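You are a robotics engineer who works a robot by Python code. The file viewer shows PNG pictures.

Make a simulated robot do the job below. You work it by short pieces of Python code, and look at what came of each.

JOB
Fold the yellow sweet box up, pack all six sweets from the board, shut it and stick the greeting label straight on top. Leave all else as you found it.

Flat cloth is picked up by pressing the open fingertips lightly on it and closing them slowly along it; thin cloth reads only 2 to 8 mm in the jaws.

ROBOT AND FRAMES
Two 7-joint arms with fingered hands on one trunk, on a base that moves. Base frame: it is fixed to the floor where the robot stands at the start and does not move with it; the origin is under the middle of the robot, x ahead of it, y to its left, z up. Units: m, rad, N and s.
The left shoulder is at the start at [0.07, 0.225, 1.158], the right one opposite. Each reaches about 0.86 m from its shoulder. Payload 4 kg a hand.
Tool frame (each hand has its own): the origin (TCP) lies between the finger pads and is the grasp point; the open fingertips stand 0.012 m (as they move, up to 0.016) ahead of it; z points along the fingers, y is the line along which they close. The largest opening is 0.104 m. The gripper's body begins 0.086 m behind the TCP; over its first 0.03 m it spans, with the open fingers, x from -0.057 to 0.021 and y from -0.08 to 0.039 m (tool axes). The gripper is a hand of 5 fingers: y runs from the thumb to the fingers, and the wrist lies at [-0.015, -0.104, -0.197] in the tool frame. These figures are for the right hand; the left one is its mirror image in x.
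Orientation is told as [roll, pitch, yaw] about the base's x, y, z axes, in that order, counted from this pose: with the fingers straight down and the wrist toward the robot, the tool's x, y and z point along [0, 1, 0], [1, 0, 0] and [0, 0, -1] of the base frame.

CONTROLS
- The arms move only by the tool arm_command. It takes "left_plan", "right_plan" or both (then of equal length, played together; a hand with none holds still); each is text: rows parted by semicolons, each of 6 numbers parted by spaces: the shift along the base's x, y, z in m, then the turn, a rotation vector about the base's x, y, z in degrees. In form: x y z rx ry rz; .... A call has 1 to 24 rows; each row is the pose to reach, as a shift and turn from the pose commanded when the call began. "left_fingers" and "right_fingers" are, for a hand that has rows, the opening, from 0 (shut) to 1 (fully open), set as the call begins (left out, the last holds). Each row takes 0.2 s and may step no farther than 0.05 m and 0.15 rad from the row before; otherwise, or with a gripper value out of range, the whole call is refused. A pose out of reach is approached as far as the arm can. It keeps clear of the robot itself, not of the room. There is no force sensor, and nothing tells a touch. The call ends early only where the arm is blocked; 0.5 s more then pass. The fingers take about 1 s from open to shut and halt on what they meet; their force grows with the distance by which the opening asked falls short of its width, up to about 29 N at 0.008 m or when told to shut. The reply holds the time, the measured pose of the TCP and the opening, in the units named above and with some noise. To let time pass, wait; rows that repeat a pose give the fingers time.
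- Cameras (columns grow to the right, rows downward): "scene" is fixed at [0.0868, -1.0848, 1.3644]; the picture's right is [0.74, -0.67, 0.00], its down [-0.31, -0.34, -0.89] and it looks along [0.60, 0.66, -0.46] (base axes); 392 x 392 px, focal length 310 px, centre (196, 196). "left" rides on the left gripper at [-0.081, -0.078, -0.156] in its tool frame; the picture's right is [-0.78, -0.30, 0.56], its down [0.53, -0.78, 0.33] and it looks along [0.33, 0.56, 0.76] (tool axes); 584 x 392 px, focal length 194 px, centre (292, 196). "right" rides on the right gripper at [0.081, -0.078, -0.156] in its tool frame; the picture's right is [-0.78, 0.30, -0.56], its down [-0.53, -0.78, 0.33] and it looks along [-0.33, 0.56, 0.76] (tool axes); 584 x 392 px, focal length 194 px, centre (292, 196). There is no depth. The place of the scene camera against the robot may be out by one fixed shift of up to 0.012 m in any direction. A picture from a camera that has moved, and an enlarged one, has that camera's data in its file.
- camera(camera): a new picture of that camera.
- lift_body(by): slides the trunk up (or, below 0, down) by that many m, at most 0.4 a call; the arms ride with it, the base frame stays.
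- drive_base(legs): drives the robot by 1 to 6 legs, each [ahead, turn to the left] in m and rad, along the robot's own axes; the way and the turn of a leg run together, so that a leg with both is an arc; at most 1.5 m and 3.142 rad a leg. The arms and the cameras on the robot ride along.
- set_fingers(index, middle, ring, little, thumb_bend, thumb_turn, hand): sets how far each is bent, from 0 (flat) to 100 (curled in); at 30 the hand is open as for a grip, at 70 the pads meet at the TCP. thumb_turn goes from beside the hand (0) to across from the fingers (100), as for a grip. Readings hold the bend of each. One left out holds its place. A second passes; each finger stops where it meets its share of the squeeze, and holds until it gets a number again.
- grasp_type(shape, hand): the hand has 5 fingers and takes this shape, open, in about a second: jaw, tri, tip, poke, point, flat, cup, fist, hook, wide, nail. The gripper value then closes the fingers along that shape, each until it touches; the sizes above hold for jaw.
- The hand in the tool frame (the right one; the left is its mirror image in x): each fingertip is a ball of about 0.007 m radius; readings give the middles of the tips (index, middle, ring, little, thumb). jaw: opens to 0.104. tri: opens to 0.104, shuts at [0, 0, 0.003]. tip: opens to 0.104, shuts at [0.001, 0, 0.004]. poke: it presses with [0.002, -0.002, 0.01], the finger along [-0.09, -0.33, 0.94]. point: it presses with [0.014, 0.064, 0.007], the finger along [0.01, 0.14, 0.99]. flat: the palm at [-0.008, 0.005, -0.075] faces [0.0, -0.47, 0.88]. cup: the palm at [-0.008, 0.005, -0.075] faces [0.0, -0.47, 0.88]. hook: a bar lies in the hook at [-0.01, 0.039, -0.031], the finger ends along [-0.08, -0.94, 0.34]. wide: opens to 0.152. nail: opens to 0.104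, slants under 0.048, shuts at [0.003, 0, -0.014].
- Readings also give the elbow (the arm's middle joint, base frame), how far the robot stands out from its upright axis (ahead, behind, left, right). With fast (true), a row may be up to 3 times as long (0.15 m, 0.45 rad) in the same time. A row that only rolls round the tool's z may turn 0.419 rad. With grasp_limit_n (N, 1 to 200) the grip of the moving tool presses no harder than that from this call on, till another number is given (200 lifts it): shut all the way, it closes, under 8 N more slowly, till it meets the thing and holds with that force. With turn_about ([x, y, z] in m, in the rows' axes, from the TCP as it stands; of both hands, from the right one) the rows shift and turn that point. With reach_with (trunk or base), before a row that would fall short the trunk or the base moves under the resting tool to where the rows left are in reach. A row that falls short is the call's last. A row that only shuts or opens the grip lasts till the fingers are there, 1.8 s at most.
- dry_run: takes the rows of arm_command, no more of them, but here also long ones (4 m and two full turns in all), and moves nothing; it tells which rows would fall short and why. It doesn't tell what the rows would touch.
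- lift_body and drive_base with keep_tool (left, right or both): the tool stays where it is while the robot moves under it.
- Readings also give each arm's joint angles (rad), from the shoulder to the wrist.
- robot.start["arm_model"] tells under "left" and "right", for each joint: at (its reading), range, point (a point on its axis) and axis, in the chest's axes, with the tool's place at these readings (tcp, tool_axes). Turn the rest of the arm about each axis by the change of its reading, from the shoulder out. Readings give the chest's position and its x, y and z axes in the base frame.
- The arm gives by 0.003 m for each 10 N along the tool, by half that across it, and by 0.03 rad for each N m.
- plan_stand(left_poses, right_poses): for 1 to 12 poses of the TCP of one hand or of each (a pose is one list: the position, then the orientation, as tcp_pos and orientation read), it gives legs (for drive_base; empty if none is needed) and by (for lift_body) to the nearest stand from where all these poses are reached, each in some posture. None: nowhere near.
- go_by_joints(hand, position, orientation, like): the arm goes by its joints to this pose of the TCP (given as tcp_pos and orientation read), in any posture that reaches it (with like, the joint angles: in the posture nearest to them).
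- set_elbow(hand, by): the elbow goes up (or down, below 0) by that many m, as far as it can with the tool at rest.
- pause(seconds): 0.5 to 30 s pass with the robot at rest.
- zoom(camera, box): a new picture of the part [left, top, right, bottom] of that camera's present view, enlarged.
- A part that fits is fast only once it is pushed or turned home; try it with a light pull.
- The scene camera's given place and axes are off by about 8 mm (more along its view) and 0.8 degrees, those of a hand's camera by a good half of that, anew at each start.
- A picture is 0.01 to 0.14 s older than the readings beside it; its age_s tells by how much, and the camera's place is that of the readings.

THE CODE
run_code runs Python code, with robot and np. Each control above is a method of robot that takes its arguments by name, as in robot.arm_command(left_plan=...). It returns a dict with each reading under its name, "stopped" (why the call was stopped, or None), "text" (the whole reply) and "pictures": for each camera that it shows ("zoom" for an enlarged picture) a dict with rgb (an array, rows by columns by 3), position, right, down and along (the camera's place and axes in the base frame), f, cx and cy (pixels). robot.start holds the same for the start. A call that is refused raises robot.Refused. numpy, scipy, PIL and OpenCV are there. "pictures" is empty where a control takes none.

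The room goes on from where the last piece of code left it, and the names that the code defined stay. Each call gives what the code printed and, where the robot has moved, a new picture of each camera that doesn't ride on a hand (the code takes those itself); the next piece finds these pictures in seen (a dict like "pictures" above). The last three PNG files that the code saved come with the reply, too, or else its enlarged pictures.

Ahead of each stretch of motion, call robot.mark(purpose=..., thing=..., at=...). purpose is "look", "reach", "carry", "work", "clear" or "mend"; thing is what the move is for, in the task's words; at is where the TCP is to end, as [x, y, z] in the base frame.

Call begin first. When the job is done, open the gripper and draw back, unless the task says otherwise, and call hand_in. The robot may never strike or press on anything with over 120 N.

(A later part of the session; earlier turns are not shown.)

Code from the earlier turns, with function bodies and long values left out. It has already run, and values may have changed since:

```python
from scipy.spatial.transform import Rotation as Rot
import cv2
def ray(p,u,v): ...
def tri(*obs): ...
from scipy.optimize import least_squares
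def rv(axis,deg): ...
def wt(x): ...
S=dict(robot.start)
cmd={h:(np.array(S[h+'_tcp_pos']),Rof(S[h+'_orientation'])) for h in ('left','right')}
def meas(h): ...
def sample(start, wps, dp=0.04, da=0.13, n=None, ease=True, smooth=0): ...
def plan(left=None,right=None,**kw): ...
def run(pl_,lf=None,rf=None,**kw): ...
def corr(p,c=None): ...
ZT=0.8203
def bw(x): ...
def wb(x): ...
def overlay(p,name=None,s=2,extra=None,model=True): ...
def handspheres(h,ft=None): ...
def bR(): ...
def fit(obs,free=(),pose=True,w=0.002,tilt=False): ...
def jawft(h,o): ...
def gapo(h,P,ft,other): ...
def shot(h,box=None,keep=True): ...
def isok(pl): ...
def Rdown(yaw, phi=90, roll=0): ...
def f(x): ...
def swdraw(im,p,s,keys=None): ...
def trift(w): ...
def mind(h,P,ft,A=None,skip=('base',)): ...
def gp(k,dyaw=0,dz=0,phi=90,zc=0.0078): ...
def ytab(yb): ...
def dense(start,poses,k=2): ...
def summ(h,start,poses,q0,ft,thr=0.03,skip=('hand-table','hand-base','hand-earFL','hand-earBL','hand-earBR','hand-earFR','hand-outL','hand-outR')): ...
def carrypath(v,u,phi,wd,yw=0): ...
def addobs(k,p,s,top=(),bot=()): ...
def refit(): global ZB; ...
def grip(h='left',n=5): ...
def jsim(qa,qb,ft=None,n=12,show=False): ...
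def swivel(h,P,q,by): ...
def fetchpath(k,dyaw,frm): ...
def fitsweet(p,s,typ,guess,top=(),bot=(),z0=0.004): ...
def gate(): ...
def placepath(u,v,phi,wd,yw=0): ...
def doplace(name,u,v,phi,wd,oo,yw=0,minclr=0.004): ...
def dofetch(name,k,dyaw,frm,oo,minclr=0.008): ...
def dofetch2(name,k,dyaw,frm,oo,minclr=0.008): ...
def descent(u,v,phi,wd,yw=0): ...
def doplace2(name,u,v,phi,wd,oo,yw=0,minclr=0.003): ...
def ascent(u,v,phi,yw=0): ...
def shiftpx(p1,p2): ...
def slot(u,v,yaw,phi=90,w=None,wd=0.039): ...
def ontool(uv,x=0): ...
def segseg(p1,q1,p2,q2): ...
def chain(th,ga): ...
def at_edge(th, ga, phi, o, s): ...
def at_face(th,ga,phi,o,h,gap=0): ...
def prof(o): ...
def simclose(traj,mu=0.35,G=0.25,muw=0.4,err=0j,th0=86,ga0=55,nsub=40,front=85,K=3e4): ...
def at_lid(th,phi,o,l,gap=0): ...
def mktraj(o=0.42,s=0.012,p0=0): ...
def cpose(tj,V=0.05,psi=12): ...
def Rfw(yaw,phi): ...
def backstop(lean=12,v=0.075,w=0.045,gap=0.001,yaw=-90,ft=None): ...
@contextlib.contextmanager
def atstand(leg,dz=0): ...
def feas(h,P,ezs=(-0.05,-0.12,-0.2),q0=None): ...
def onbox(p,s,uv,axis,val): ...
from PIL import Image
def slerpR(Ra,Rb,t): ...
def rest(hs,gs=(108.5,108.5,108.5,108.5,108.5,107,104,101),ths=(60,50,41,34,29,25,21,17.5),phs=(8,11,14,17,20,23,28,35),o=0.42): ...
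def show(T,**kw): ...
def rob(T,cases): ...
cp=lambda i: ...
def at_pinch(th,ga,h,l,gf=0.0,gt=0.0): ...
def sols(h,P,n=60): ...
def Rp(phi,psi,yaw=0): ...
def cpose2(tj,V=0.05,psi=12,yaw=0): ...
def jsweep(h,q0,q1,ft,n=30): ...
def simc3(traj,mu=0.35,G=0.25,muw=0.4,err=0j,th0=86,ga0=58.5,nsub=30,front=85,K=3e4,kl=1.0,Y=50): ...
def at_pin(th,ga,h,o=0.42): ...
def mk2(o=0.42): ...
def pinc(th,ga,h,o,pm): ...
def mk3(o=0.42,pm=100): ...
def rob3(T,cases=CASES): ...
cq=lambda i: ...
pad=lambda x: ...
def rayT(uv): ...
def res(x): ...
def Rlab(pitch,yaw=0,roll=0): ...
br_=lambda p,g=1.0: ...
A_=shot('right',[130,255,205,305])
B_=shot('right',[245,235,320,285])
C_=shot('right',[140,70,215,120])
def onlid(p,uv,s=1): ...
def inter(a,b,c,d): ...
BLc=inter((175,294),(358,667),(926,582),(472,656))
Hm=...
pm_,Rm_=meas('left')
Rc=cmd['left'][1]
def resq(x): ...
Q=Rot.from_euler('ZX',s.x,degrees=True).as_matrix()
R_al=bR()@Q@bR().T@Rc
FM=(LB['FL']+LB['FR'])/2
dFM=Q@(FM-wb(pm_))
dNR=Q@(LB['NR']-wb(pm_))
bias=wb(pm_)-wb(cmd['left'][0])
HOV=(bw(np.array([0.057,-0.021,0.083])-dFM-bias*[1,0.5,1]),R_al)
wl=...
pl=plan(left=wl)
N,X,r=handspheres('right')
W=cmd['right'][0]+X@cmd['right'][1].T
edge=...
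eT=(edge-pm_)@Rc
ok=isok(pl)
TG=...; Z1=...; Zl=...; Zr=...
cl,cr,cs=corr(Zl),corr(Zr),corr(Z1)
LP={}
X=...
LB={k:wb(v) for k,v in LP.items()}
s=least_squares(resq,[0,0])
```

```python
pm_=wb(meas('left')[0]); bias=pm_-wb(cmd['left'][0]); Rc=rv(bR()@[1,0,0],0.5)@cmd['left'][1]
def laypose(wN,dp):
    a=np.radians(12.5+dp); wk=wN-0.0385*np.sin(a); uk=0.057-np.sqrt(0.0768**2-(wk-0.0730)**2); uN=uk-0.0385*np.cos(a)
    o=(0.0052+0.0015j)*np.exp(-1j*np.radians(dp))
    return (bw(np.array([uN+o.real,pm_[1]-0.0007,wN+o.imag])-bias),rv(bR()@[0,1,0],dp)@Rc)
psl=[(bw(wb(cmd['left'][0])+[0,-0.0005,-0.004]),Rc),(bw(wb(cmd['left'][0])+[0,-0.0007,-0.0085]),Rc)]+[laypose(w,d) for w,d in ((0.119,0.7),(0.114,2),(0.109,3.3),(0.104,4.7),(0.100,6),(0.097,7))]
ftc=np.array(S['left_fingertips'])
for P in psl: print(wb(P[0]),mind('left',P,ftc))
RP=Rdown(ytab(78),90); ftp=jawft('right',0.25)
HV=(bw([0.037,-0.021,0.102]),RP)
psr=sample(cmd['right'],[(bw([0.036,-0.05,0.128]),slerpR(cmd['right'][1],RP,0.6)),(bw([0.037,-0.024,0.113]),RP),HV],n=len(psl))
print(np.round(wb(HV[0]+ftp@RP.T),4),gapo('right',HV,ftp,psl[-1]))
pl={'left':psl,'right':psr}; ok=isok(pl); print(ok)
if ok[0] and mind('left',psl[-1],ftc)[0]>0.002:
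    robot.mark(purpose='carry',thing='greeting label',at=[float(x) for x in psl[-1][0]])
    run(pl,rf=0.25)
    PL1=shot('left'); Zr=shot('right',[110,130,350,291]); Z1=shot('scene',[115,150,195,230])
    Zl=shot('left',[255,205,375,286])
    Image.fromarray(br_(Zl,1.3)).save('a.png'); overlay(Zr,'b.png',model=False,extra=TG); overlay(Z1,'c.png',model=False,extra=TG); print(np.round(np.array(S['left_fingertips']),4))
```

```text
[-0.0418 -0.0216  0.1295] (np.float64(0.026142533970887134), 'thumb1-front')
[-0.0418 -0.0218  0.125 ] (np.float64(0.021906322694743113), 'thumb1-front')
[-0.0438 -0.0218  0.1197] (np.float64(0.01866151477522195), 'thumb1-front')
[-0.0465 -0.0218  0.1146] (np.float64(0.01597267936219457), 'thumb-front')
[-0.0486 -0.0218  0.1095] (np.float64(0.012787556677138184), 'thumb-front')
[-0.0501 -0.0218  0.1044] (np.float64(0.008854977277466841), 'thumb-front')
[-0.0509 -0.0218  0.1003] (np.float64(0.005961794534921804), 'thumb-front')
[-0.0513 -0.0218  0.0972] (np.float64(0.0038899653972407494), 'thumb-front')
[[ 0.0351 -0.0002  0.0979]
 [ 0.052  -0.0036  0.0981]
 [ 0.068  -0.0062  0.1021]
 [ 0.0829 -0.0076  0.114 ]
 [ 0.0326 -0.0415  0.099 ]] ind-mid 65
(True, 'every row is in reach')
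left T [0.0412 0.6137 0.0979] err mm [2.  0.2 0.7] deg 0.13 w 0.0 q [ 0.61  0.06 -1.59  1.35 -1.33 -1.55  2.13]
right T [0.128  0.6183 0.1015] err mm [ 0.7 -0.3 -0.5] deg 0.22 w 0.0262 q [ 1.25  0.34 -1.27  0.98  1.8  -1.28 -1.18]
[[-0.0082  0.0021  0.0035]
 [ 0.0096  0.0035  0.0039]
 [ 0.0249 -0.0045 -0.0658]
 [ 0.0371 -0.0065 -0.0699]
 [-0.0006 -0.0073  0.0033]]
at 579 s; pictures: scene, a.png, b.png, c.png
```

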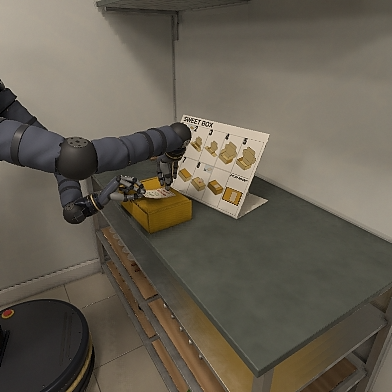

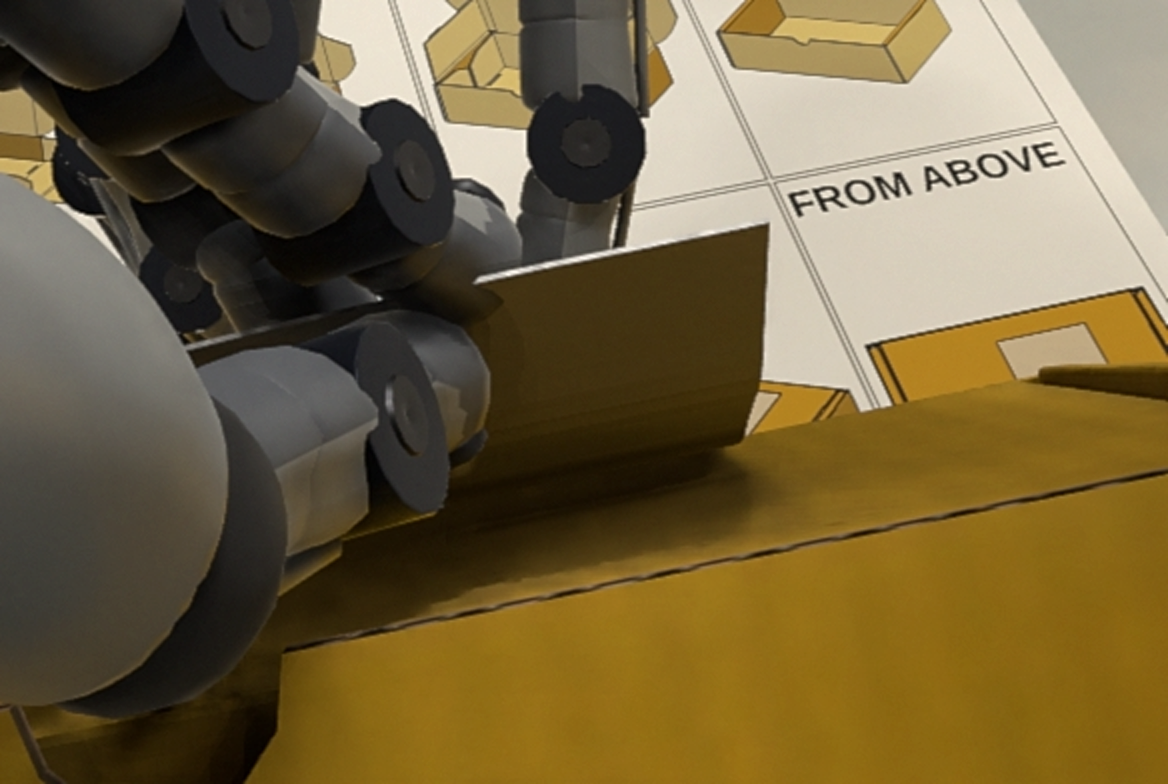

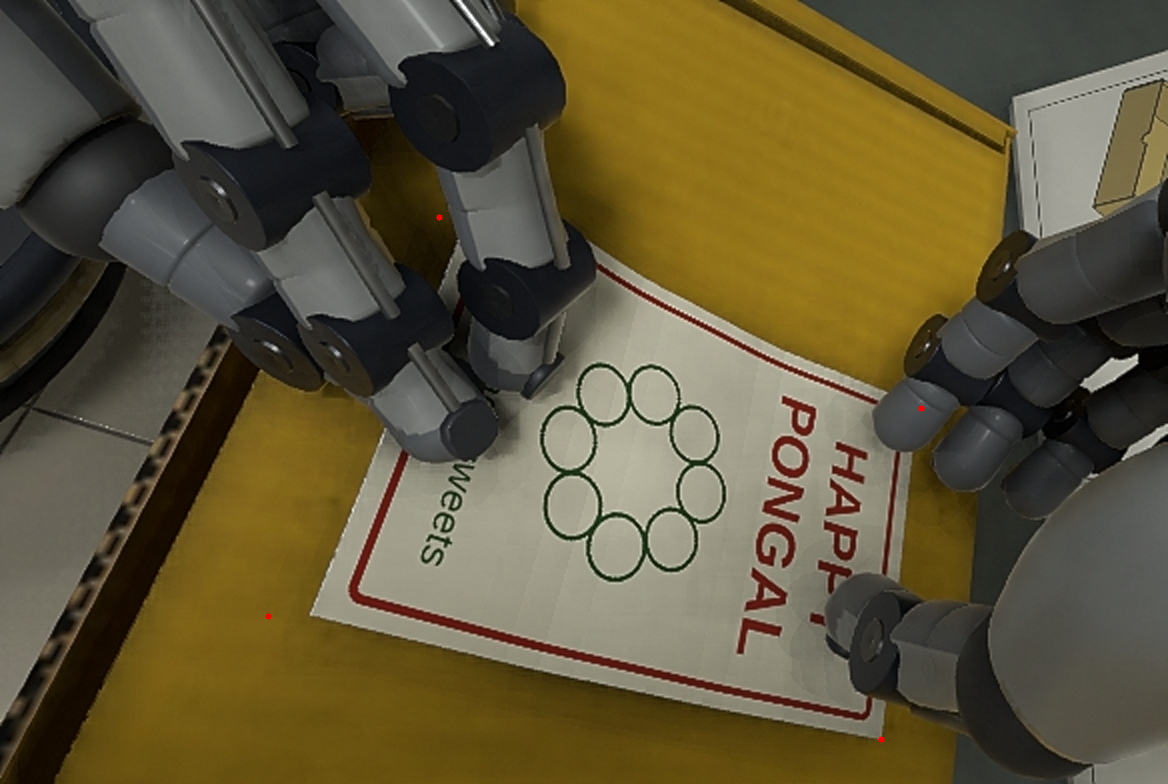

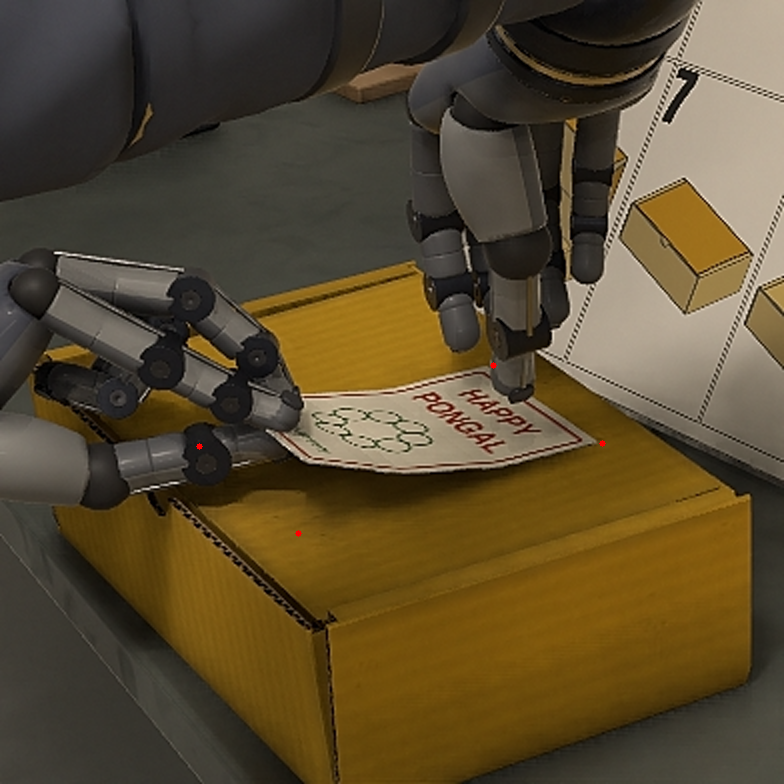

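```python
pr=lambda u,w:(bw([u,-0.021,w]),RP)
ps=[pr(0.037,w) for w in (0.093,0.086,0.083,0.081,0.0795)]
robot.mark(purpose='work',thing='greeting label',at=[float(x) for x in ps[-1][0]])
run({'right':ps})
Zr=shot('right',[110,130,350,291]); Z1=shot('scene',[115,150,195,230]); Zl=shot('left',[255,205,375,286])
Image.fromarray(br_(Zl,1.3)).save('a.png'); overlay(Zr,'b.png',model=False,extra=TG); overlay(Z1,'c.png',model=False,extra=TG); print(np.round(np.array(S['right_fingertips']),4),np.round(np.array(S['left_fingertips']),4))
```

```text
right T [0.128  0.6202 0.0842] err mm [0.7 1.6 4.7] deg 0.32 w 0.0271 q [ 1.22  0.33 -1.26  0.96  1.79 -1.26 -1.2 ]
[[ 0.0061  0.0203  0.0037]
 [-0.0104  0.0189  0.003 ]
 [-0.0275  0.0199  0.0002]
 [-0.0426  0.0235 -0.0122]
 [ 0.001  -0.0207  0.0022]] [[-0.0082  0.0021  0.0035]
 [ 0.0096  0.0035  0.0039]
 [ 0.0249 -0.0045 -0.0658]
 [ 0.0371 -0.0065 -0.0699]
 [-0.0006 -0.0073  0.0033]]
at 580 s; pictures: scene, a.png, b.png, c.png
```

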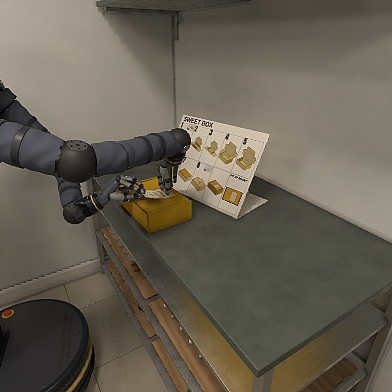

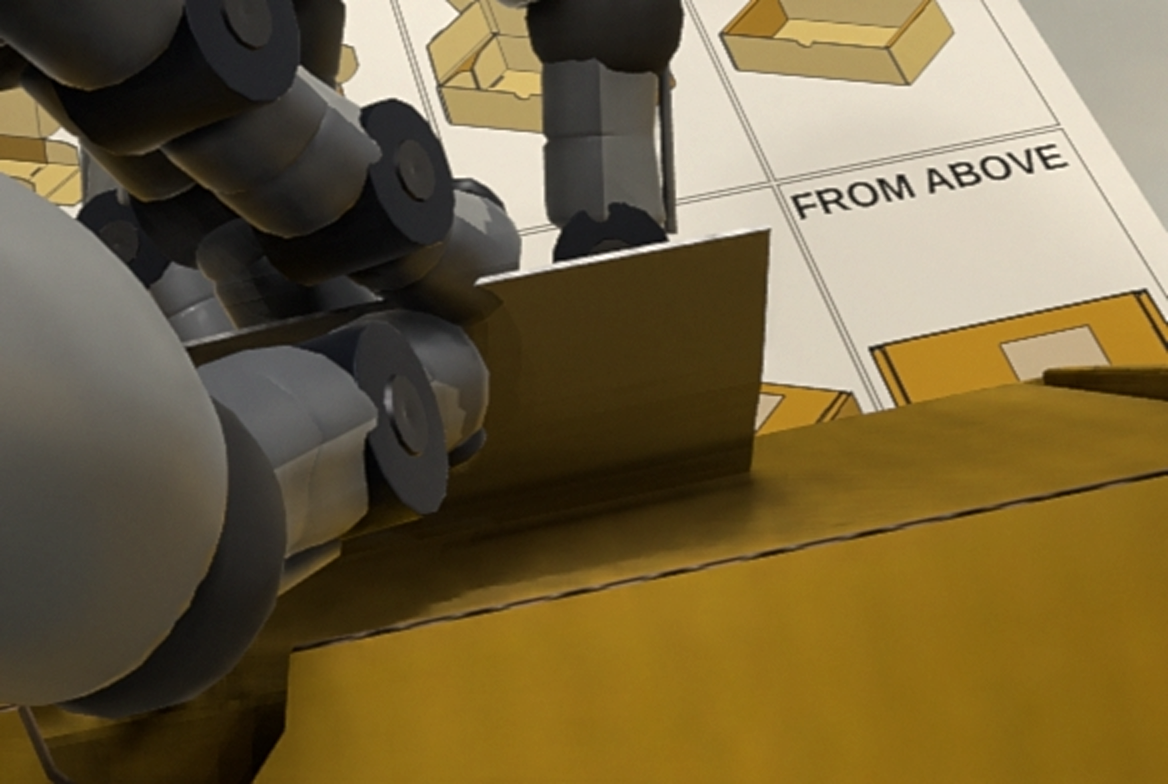

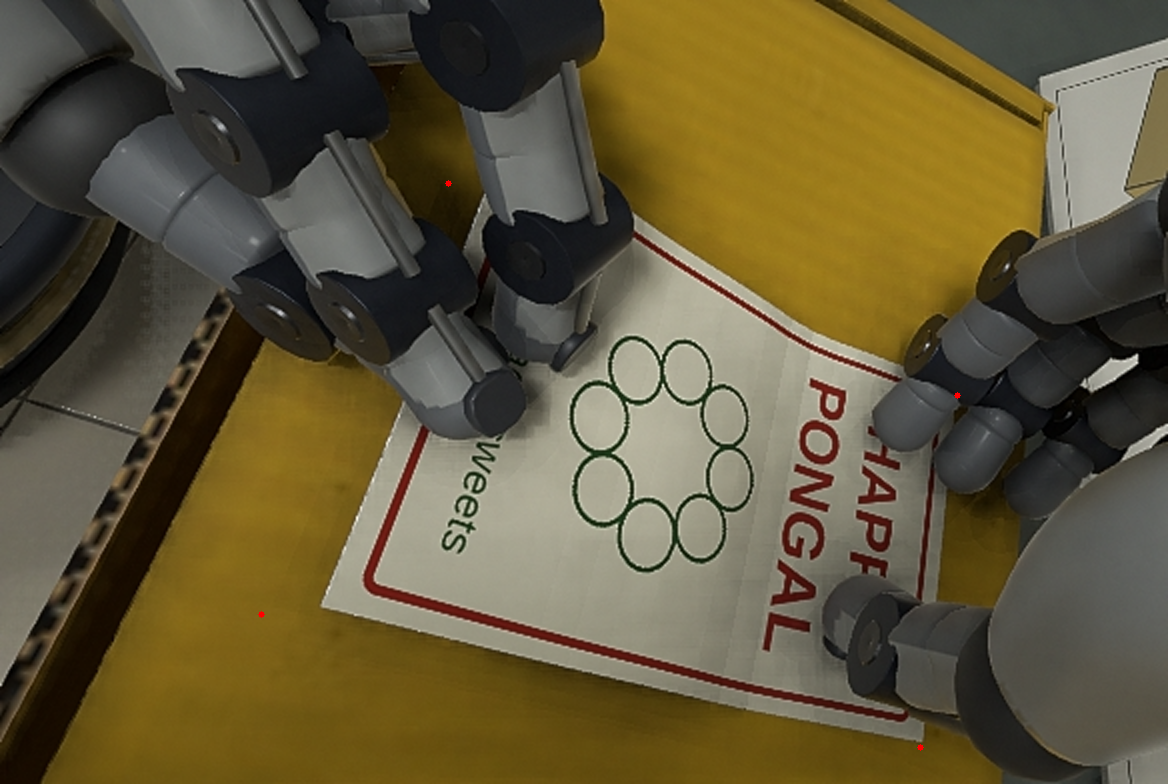

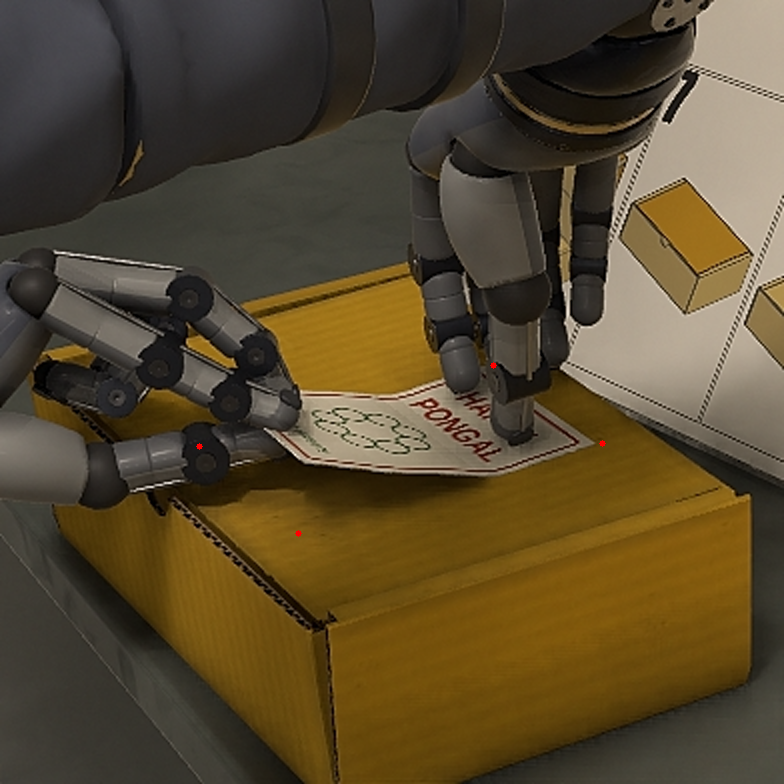

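```python
P=cmd['left']; d=lambda u,v,w:(P[0]+bR()@np.array([u,v,w]),P[1])
ps=[d(0,0,0.002),d(-0.001,0,0.0035),d(-0.005,0,0.0045),d(-0.013,0.001,0.005),d(-0.027,0.004,0.006),d(-0.045,0.010,0.008),d(-0.058,0.016,0.010)]
fo=trift(0.0095); print([(round(mind('left',p,fo)[0]*1000,1),mind('left',p,fo)[1]) for p in ps])
ok=isok({'left':ps}); print(ok)
if ok[0]:
    robot.mark(purpose='clear',thing='greeting label',at=[float(x) for x in ps[-1][0]])
    run({'left':ps},lf=0.09)
    Zr=shot('right',[110,130,350,291]); Z1=shot('scene',[115,150,195,230]); Zl=shot('left',[255,205,375,286])
    Image.fromarray(br_(Zl,1.3)).save('a.png'); overlay(Zr,'b.png',model=False,extra=TG); overlay(Z1,'c.png',model=False,extra=TG); print(np.round(np.array(S['left_fingertips']),4))
```

```text
[(np.float64(3.5), 'thumb-front'), (np.float64(4.9), 'thumb-front'), (np.float64(6.1), 'thumb-front'), (np.float64(7.7), 'thumb-front'), (np.float64(11.1), 'thumb-front'), (np.float64(18.3), 'thumb-front'), (np.float64(28.8), 'thumb-front')]
(True, 'every row is in reach')
left T [-0.0176  0.6284  0.1083] err mm [1.9 1.7 1.1] deg 0.12 w 0.0104 q [ 0.55  0.09 -1.65  1.51 -1.39 -1.64  2.02]
[[-0.0091  0.0112  0.0044]
 [ 0.0091  0.0117  0.0048]
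 [ 0.0248 -0.0065 -0.0554]
 [ 0.0359 -0.0084 -0.0619]
 [ 0.001  -0.0149  0.0028]]
at 583 s; pictures: scene, a.png, b.png, c.png
```

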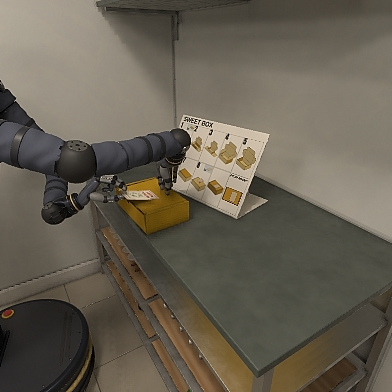

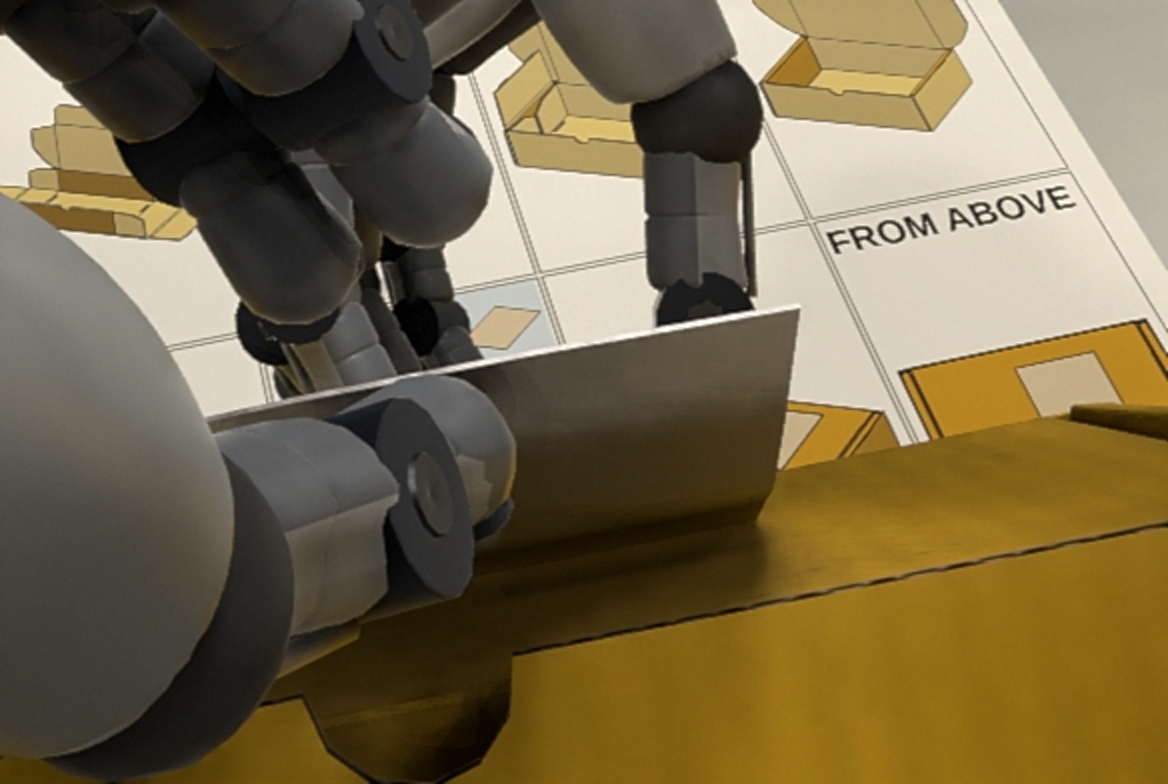

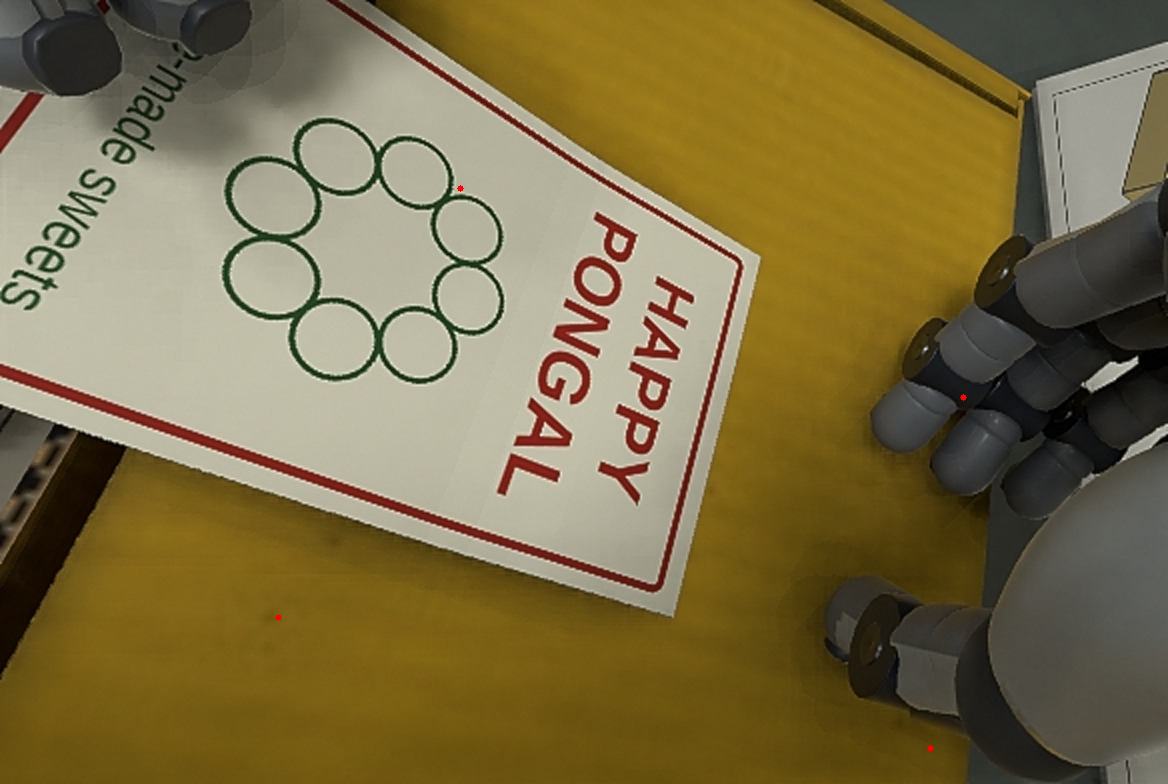

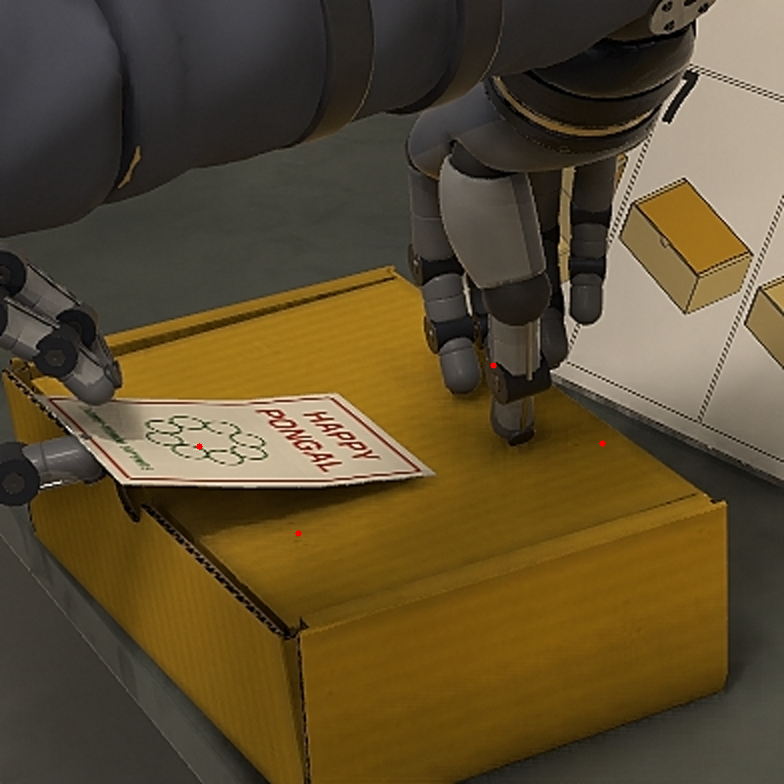

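```python
PR1=shot('right'); PL1=shot('left'); Zs=shot('scene',[105,160,205,260])
overlay(PR1,'a.png',model=False); overlay(Zs,'b.png',model=False); overlay(PL1,'c.png',model=False)
r=robot.dry_run(left_plan='0 0 0 0 0 0'); print(S['text'][:1500] if 'text' in S else '')
```

```text
clock: 583.0
left_tcp_pos: [0.5014, -0.2665, 0.9286]
left_orientation: [-0.845, -1.195, 0.28]
left_gripper_width: 0.0104
left_shape: tri
left_bend: [67.0, 66.0, 95.0, 96.0, 66.0, 100.0]
left_fingertips: [[-0.0091, 0.0112, 0.0044], [0.0091, 0.0117, 0.0048], [0.0248, -0.0065, -0.0554], [0.0359, -0.0084, -0.0619], [0.001, -0.0149, 0.0028]]
left_joint angles: [0.546, 0.087, -1.646, 1.51, -1.391, -1.641, 2.019]
left_elbow: [0.431, 0.1261, 0.9394]
right_tcp_pos: [0.6434, -0.2993, 0.9046]
right_orientation: [-0.004, -0.003, 1.241]
right_gripper_width: 0.0247
right_shape: jaw
right_bend: [60.0, 61.0, 60.0, 60.0, 60.0, 100.0]
right_fingertips: [[0.0063, 0.0199, 0.0038], [-0.0112, 0.0186, 0.0039], [-0.0275, 0.0199, 0.0002], [-0.0426, 0.0235, -0.0122], [-0.0003, -0.0204, 0.0027]]
right_joint angles: [1.22, 0.332, -1.262, 0.956, 1.792, -1.255, -1.21]
right_elbow: [0.3154, -0.428, 1.1235]
left joints allow a turn about the tool's z of: [3.316, -0.698]
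trunk travel left (down, up): [-0.72, 0.22]
robot x, y, heading: [0.1126, 0.0114, -0.442]
stands out: [0.69, 0.27, 0.308, 0.391]
chest position: [0.1118, 0.0128, 1.2249]
chest axes: [[0.9049, -0.4256, 0.001], [0.4256, 0.9049, 0.0001], [-0.001, 0.0003, 1.0]]
at 583 s; pictures: scene, a.png, b.png, c.png
```

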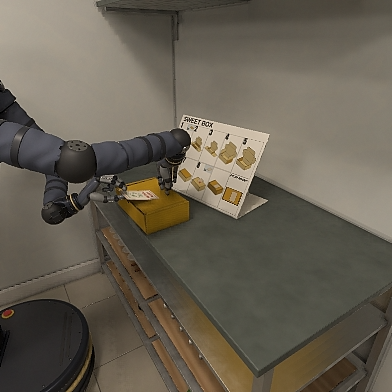

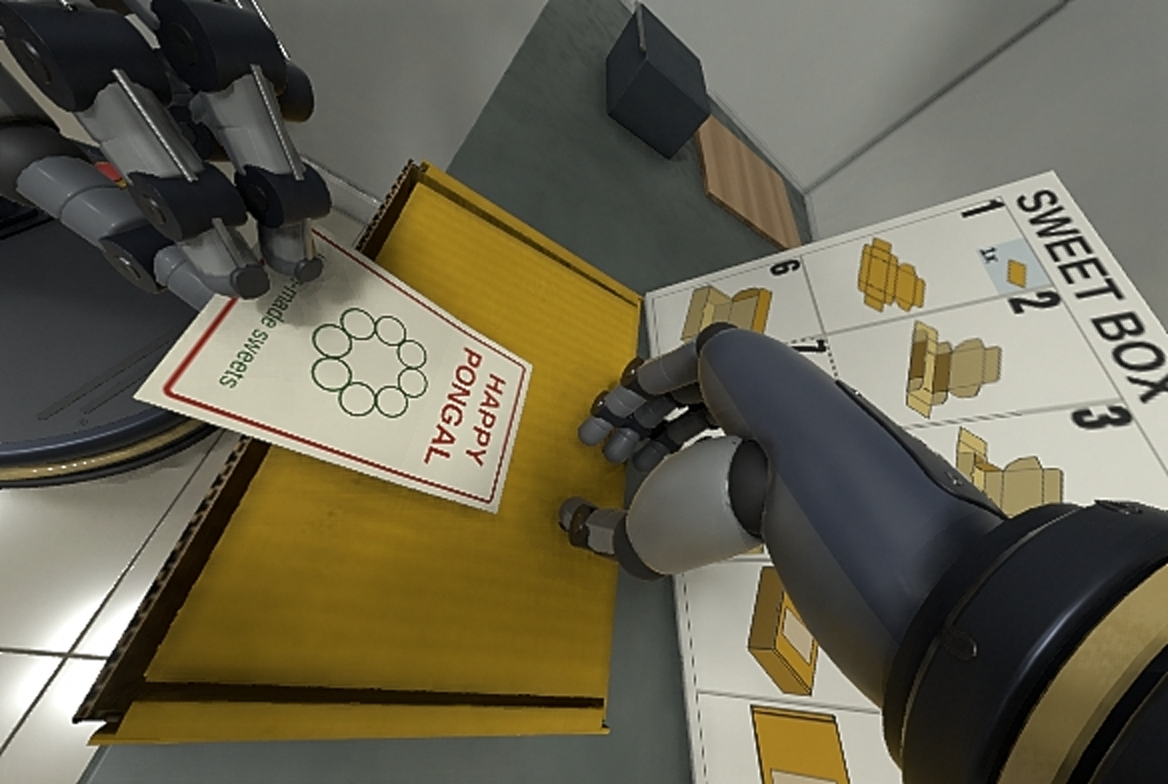

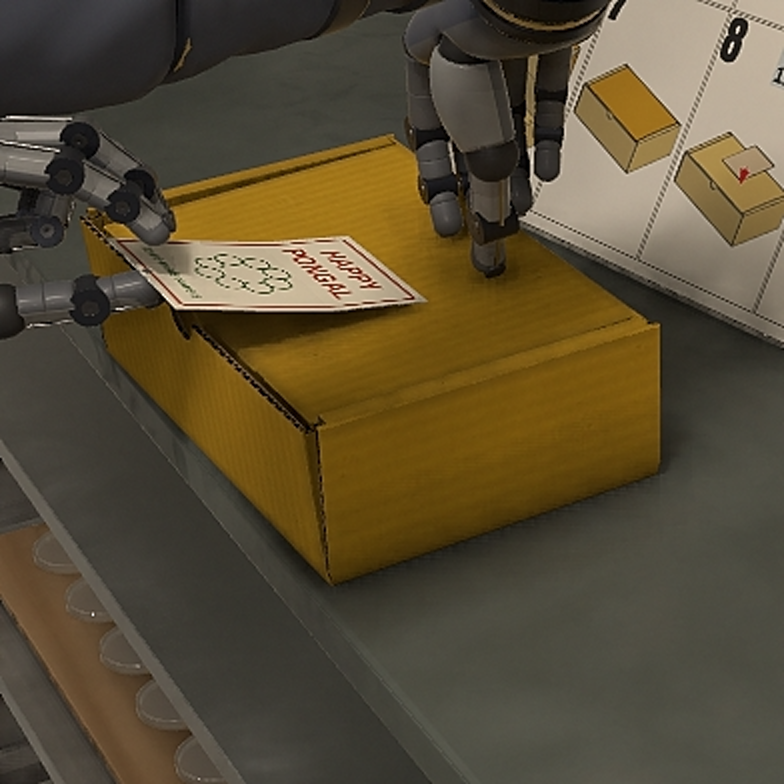

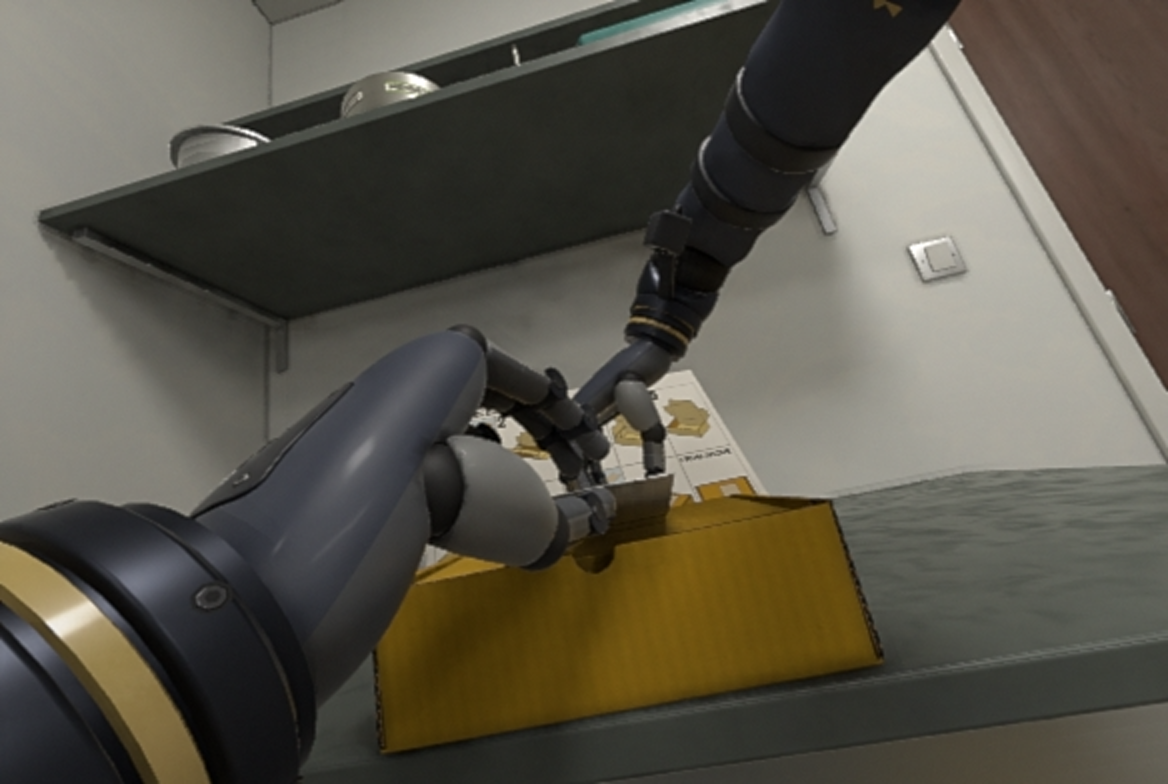

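```python
fit([(PR1,2,dict(outRf=(90,744),outRb=(609,733),outLb=(645,296),outLf=(424,161),frontL=(412,160),frontR=(75,721))),
     (PL1,2,dict(cutFL=(383,753),cutFR=(883,663),frontR=(832,502))),
     (Zs,2,dict(cutFR=(333,584),outRb=(660,323),outRf=(318,428),outLb=(393,134)))],free=())
overlay(PR1,'a.png')
print('lid right edge',onlid(PR1,(146,680),2),onlid(PR1,(603,697),2),'front',onlid(PR1,(270,446),2),onlid(PR1,(416,184),2),'back',onlid(PR1,(641,305),2))
cl,cr,cs=corr(Zl),corr(Zr),corr(Z1)
NRx,rs=tri((cl,800/2,306/2),(corr(PR1),134/2,398/2),(cs,144/2,487/2)); print('NR',wb(NRx),rs)
FRx,rs=tri((cr,673/2,617/2),(cs,436/2,476/2)); print('FR',wb(FRx),rs,onlid(Zr,(673,617),2))
FLx,rs=tri((cr,760/2,257/2),(cs,337/2,393/2)); print('FL',wb(FLx),rs,onlid(Zr,(760,257),2))
Kx,rs=tri((cl,756/2,521/2),(cs,325/2,488/2)); print('kink',wb(Kx),rs,'TCP',wb(meas('left')[0]),wb(meas('right')[0]))
for uv in ((883,672),(1100,643),(420,752)):
    o1,d1=ray(corr(PL1),uv[0]/2,uv[1]/2); print('table edge',wt(o1+d1*(ZT-o1[2])/d1[2]))
print('corners',wt(bw([-0.078,0.116,0])),wt(bw([-0.078,-0.116,0])))
```

```text
box in table [0.0795 0.6359 0.    ] yaw rel 2.48 tilt [0. 0. 0.] {} res mm [('outRf', 1.6), ('outRb', 2.2), ('outLb', 4.4), ('outLf', 2.8), ('frontL', 1.3), ('frontR', 2.1), ('cutFL', 2.2), ('cutFR', 1.4), ('frontR', 0.5), ('cutFR', 2.8), ('outRb', 1.6), ('outRf', 1.0), ('outLb', 0.5)]
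lid right edge [-0.074  -0.1062  0.0702] [ 0.0737 -0.1067  0.0732] front [-0.0751 -0.0411  0.0702] [-0.0749  0.105   0.0702] back [0.0771 0.1131 0.0732]
NR [-0.0981 -0.0449  0.0992] [np.float64(0.0013399589283570686), np.float64(0.003279288351757157), np.float64(0.0038018990317918904)]
FR [ 0.0094 -0.0446  0.0705] [np.float64(0.00027732490957493167), np.float64(0.00027732490957474106)] [ 0.0091 -0.0449  0.0719]
FL [0.0102 0.032  0.0706] [np.float64(8.537544368973724e-05), np.float64(8.53754436898177e-05)] [0.0097 0.0312 0.0719]
kink [-0.0302 -0.0406  0.0753] [np.float64(0.00020541663396677918), np.float64(0.00020541663396670057)] TCP [-0.0974 -0.0033  0.1083] [ 0.0477 -0.0174  0.0843]
table edge [0.0021 0.5209 0.    ]
table edge [-0.0018  0.438   0.    ]
table edge [-0.0033  0.7324  0.    ]
corners [-0.0034  0.7484  0.    ] [0.0066 0.5167 0.    ]
at 583 s; pictures: a.png
```

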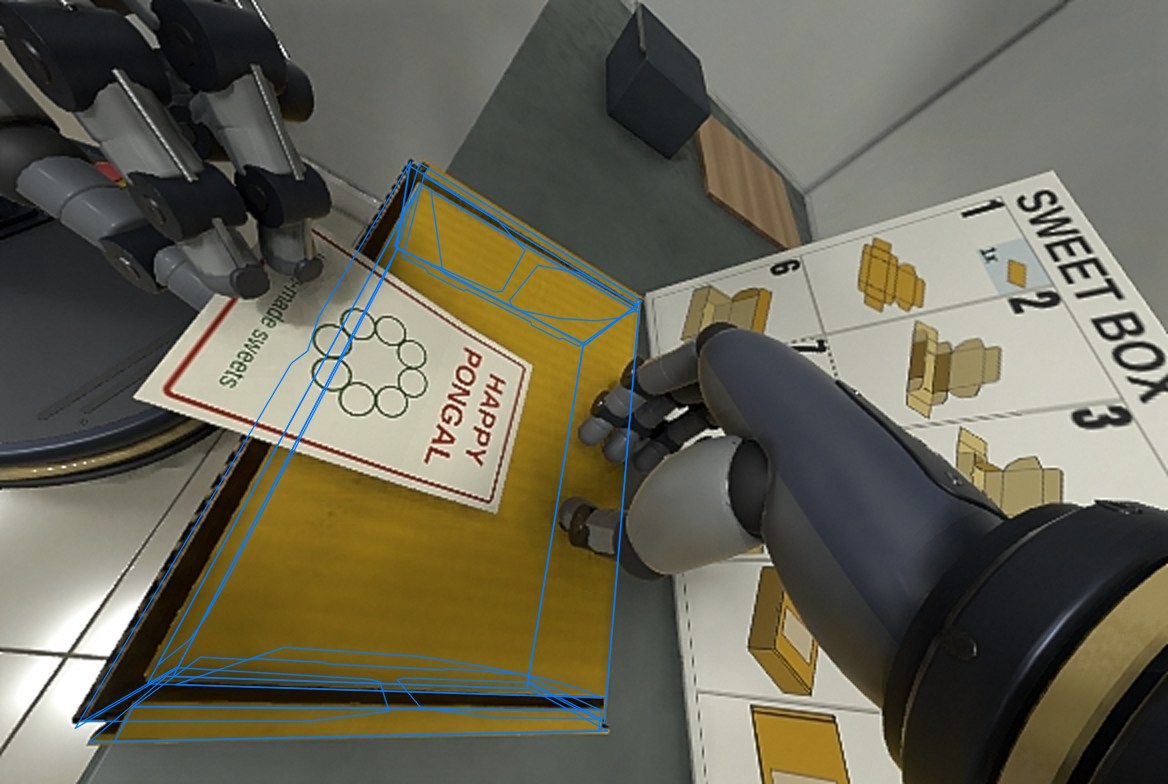

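```python
P=cmd['left']; d=lambda u,v,w:(P[0]+bR()@np.array([u,v,w]),P[1])
psl=[d(0,0,0.001),d(0.001,0,0.005),d(0.005,-0.002,0.012),d(0.011,-0.004,0.019),d(0.017,-0.006,0.024),d(0.020,-0.007,0.026)]
Pr=cmd['right']
psr=[(Pr[0]+bR()@np.array(x),Pr[1]) for x in ((0,0,0.006),(0,-0.001,0.016),(0,-0.004,0.029),(0,-0.008,0.040),(0,-0.011,0.047),(0,-0.012,0.049))]
pl={'left':psl,'right':psr}; ok=isok(pl); print(ok)
if ok[0]:
    robot.mark(purpose='mend',thing='greeting label',at=[float(x) for x in psl[-1][0]])
    run(pl)
    Zr=shot('right',[70,100,330,275]); Z1=shot('scene',[110,150,190,230]); Zl=shot('left',[255,215,375,296])
    TG=[bw([a,-0.020+b,0.072]) for a in (-0.059,0.057) for b in (-0.038,0.038)]
    Image.fromarray(br_(Zl,1.3)).save('a.png'); overlay(Zr,'b.png',model=False,extra=TG); overlay(Z1,'c.png',model=False,extra=TG); print(np.round(np.array(S['left_fingertips']),4))
```

```text
(True, 'every row is in reach')
left T [0.001  0.6221 0.1327] err mm [ 0.3  1.6 -0.5] deg 0.12 w 0.0137 q [ 0.59  0.09 -1.6   1.56 -1.35 -1.6   1.97]
right T [0.1285 0.6074 0.1278] err mm [ 0.7  0.8 -0.7] deg 0.06 w 0.0293 q [ 1.28  0.37 -1.23  1.    1.8  -1.33 -1.16]
[[-0.0091  0.0112  0.0044]
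 [ 0.0091  0.0117  0.0048]
 [ 0.0248 -0.0065 -0.0554]
 [ 0.0359 -0.0084 -0.0619]
 [-0.0013 -0.0154  0.0019]]
at 586 s; pictures: scene, a.png, b.png, c.png
```

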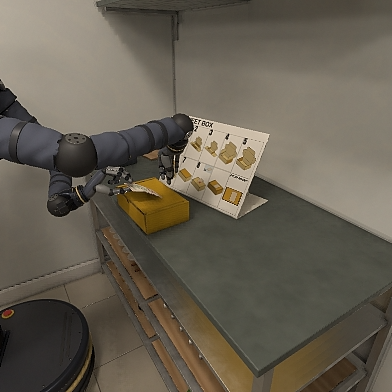

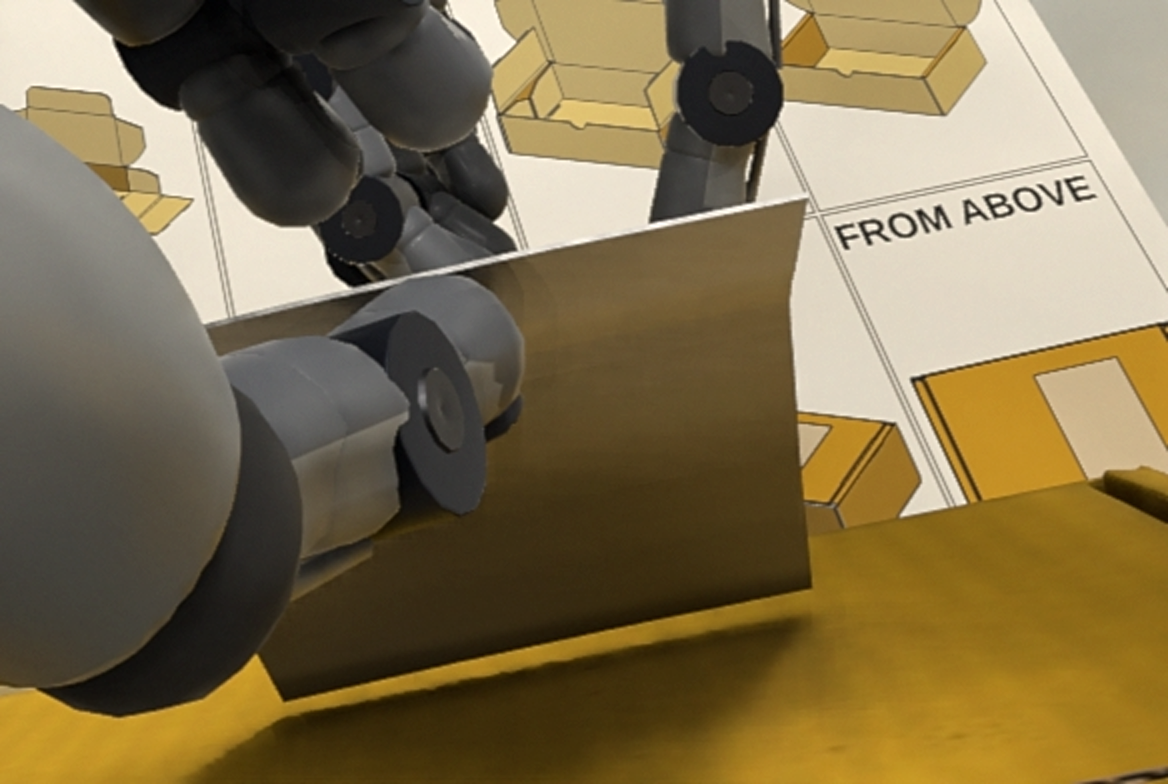

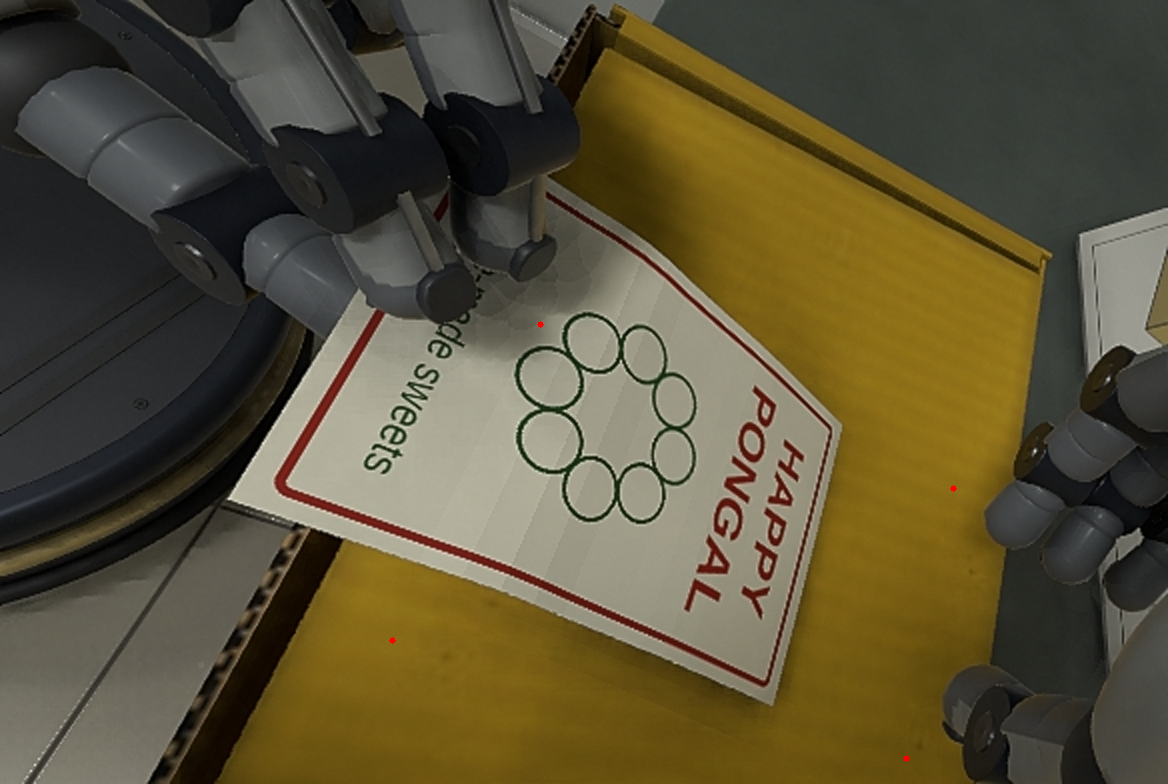

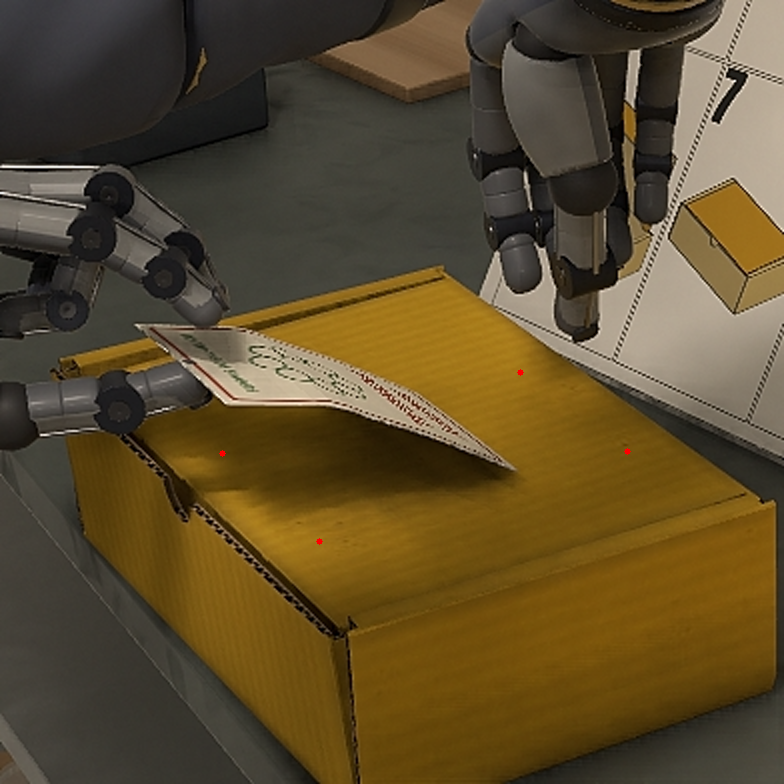

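```python
cl,cr,cs=corr(Zl),corr(Zr),corr(Z1)
LP={}
for nm,a,b,c_ in (('NR',(808,197),(228,498),(228,406)),('K',(790,300),(505,585),(333,408)),('FR',(811,588),(773,705),(517,471)),('FL',(284,700),(842,425),None)):
    ob=[(cl,a[0]/2,a[1]/2),(cr,b[0]/2,b[1]/2)]
    X,rs=tri(*ob); LP[nm]=X; print(nm,wb(X),np.round(np.array(rs)*1000,1),(wb(tri(*ob,(cs,c_[0]/2,c_[1]/2))[0]) if c_ else ''))
LB={k:wb(v) for k,v in LP.items()}
s=least_squares(resq,[0,0]); print(s.x,np.degrees(s.fun),'TCP',wb(meas('left')[0]))
e=LB['K']-LB['NR']; print('seg1',np.linalg.norm(e),np.degrees(np.arctan2(-e[2],e[0]))); e=LB['FR']-LB['K']; print('rest',np.linalg.norm(e),np.degrees(np.arctan2(-e[2],e[0])))
print('thumb',wb(meas('left')[0]+meas('left')[1]@np.array(S['left_fingertips'][4])))
print('lid edges',onlid(Zr,(218,783),2),onlid(Zr,(607,48),2),onlid(Zr,(1040,272),2),onlid(Zr,(1004,570),2))
```

```text
NR [-0.0828 -0.051   0.1248] [1.1 1.1] [-0.0828 -0.051   0.1247]
K [-0.0456 -0.0509  0.1147] [0.6 0.6] [-0.0463 -0.0507  0.1143]
FR [ 0.0191 -0.0521  0.0736] [1.3 1.3] [ 0.0183 -0.052   0.0735]
FL [0.0191 0.0243 0.0725] [1. 1.] 
[0.1826 0.8535] [-0.1006  0.0253 -0.0497] TCP [-0.079  -0.0104  0.1327]
seg1 0.03863846677917175 15.24052551540675
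rest 0.0766365069343634 32.43105047031634
thumb [-0.083  -0.0146  0.1183]
lid edges [-0.0739 -0.0869  0.0702] [-0.0731  0.1066  0.0702] [0.0758 0.1093 0.0732] [ 0.0776 -0.0015  0.0732]
at 586 s; pictures: none, as the robot has not moved
```

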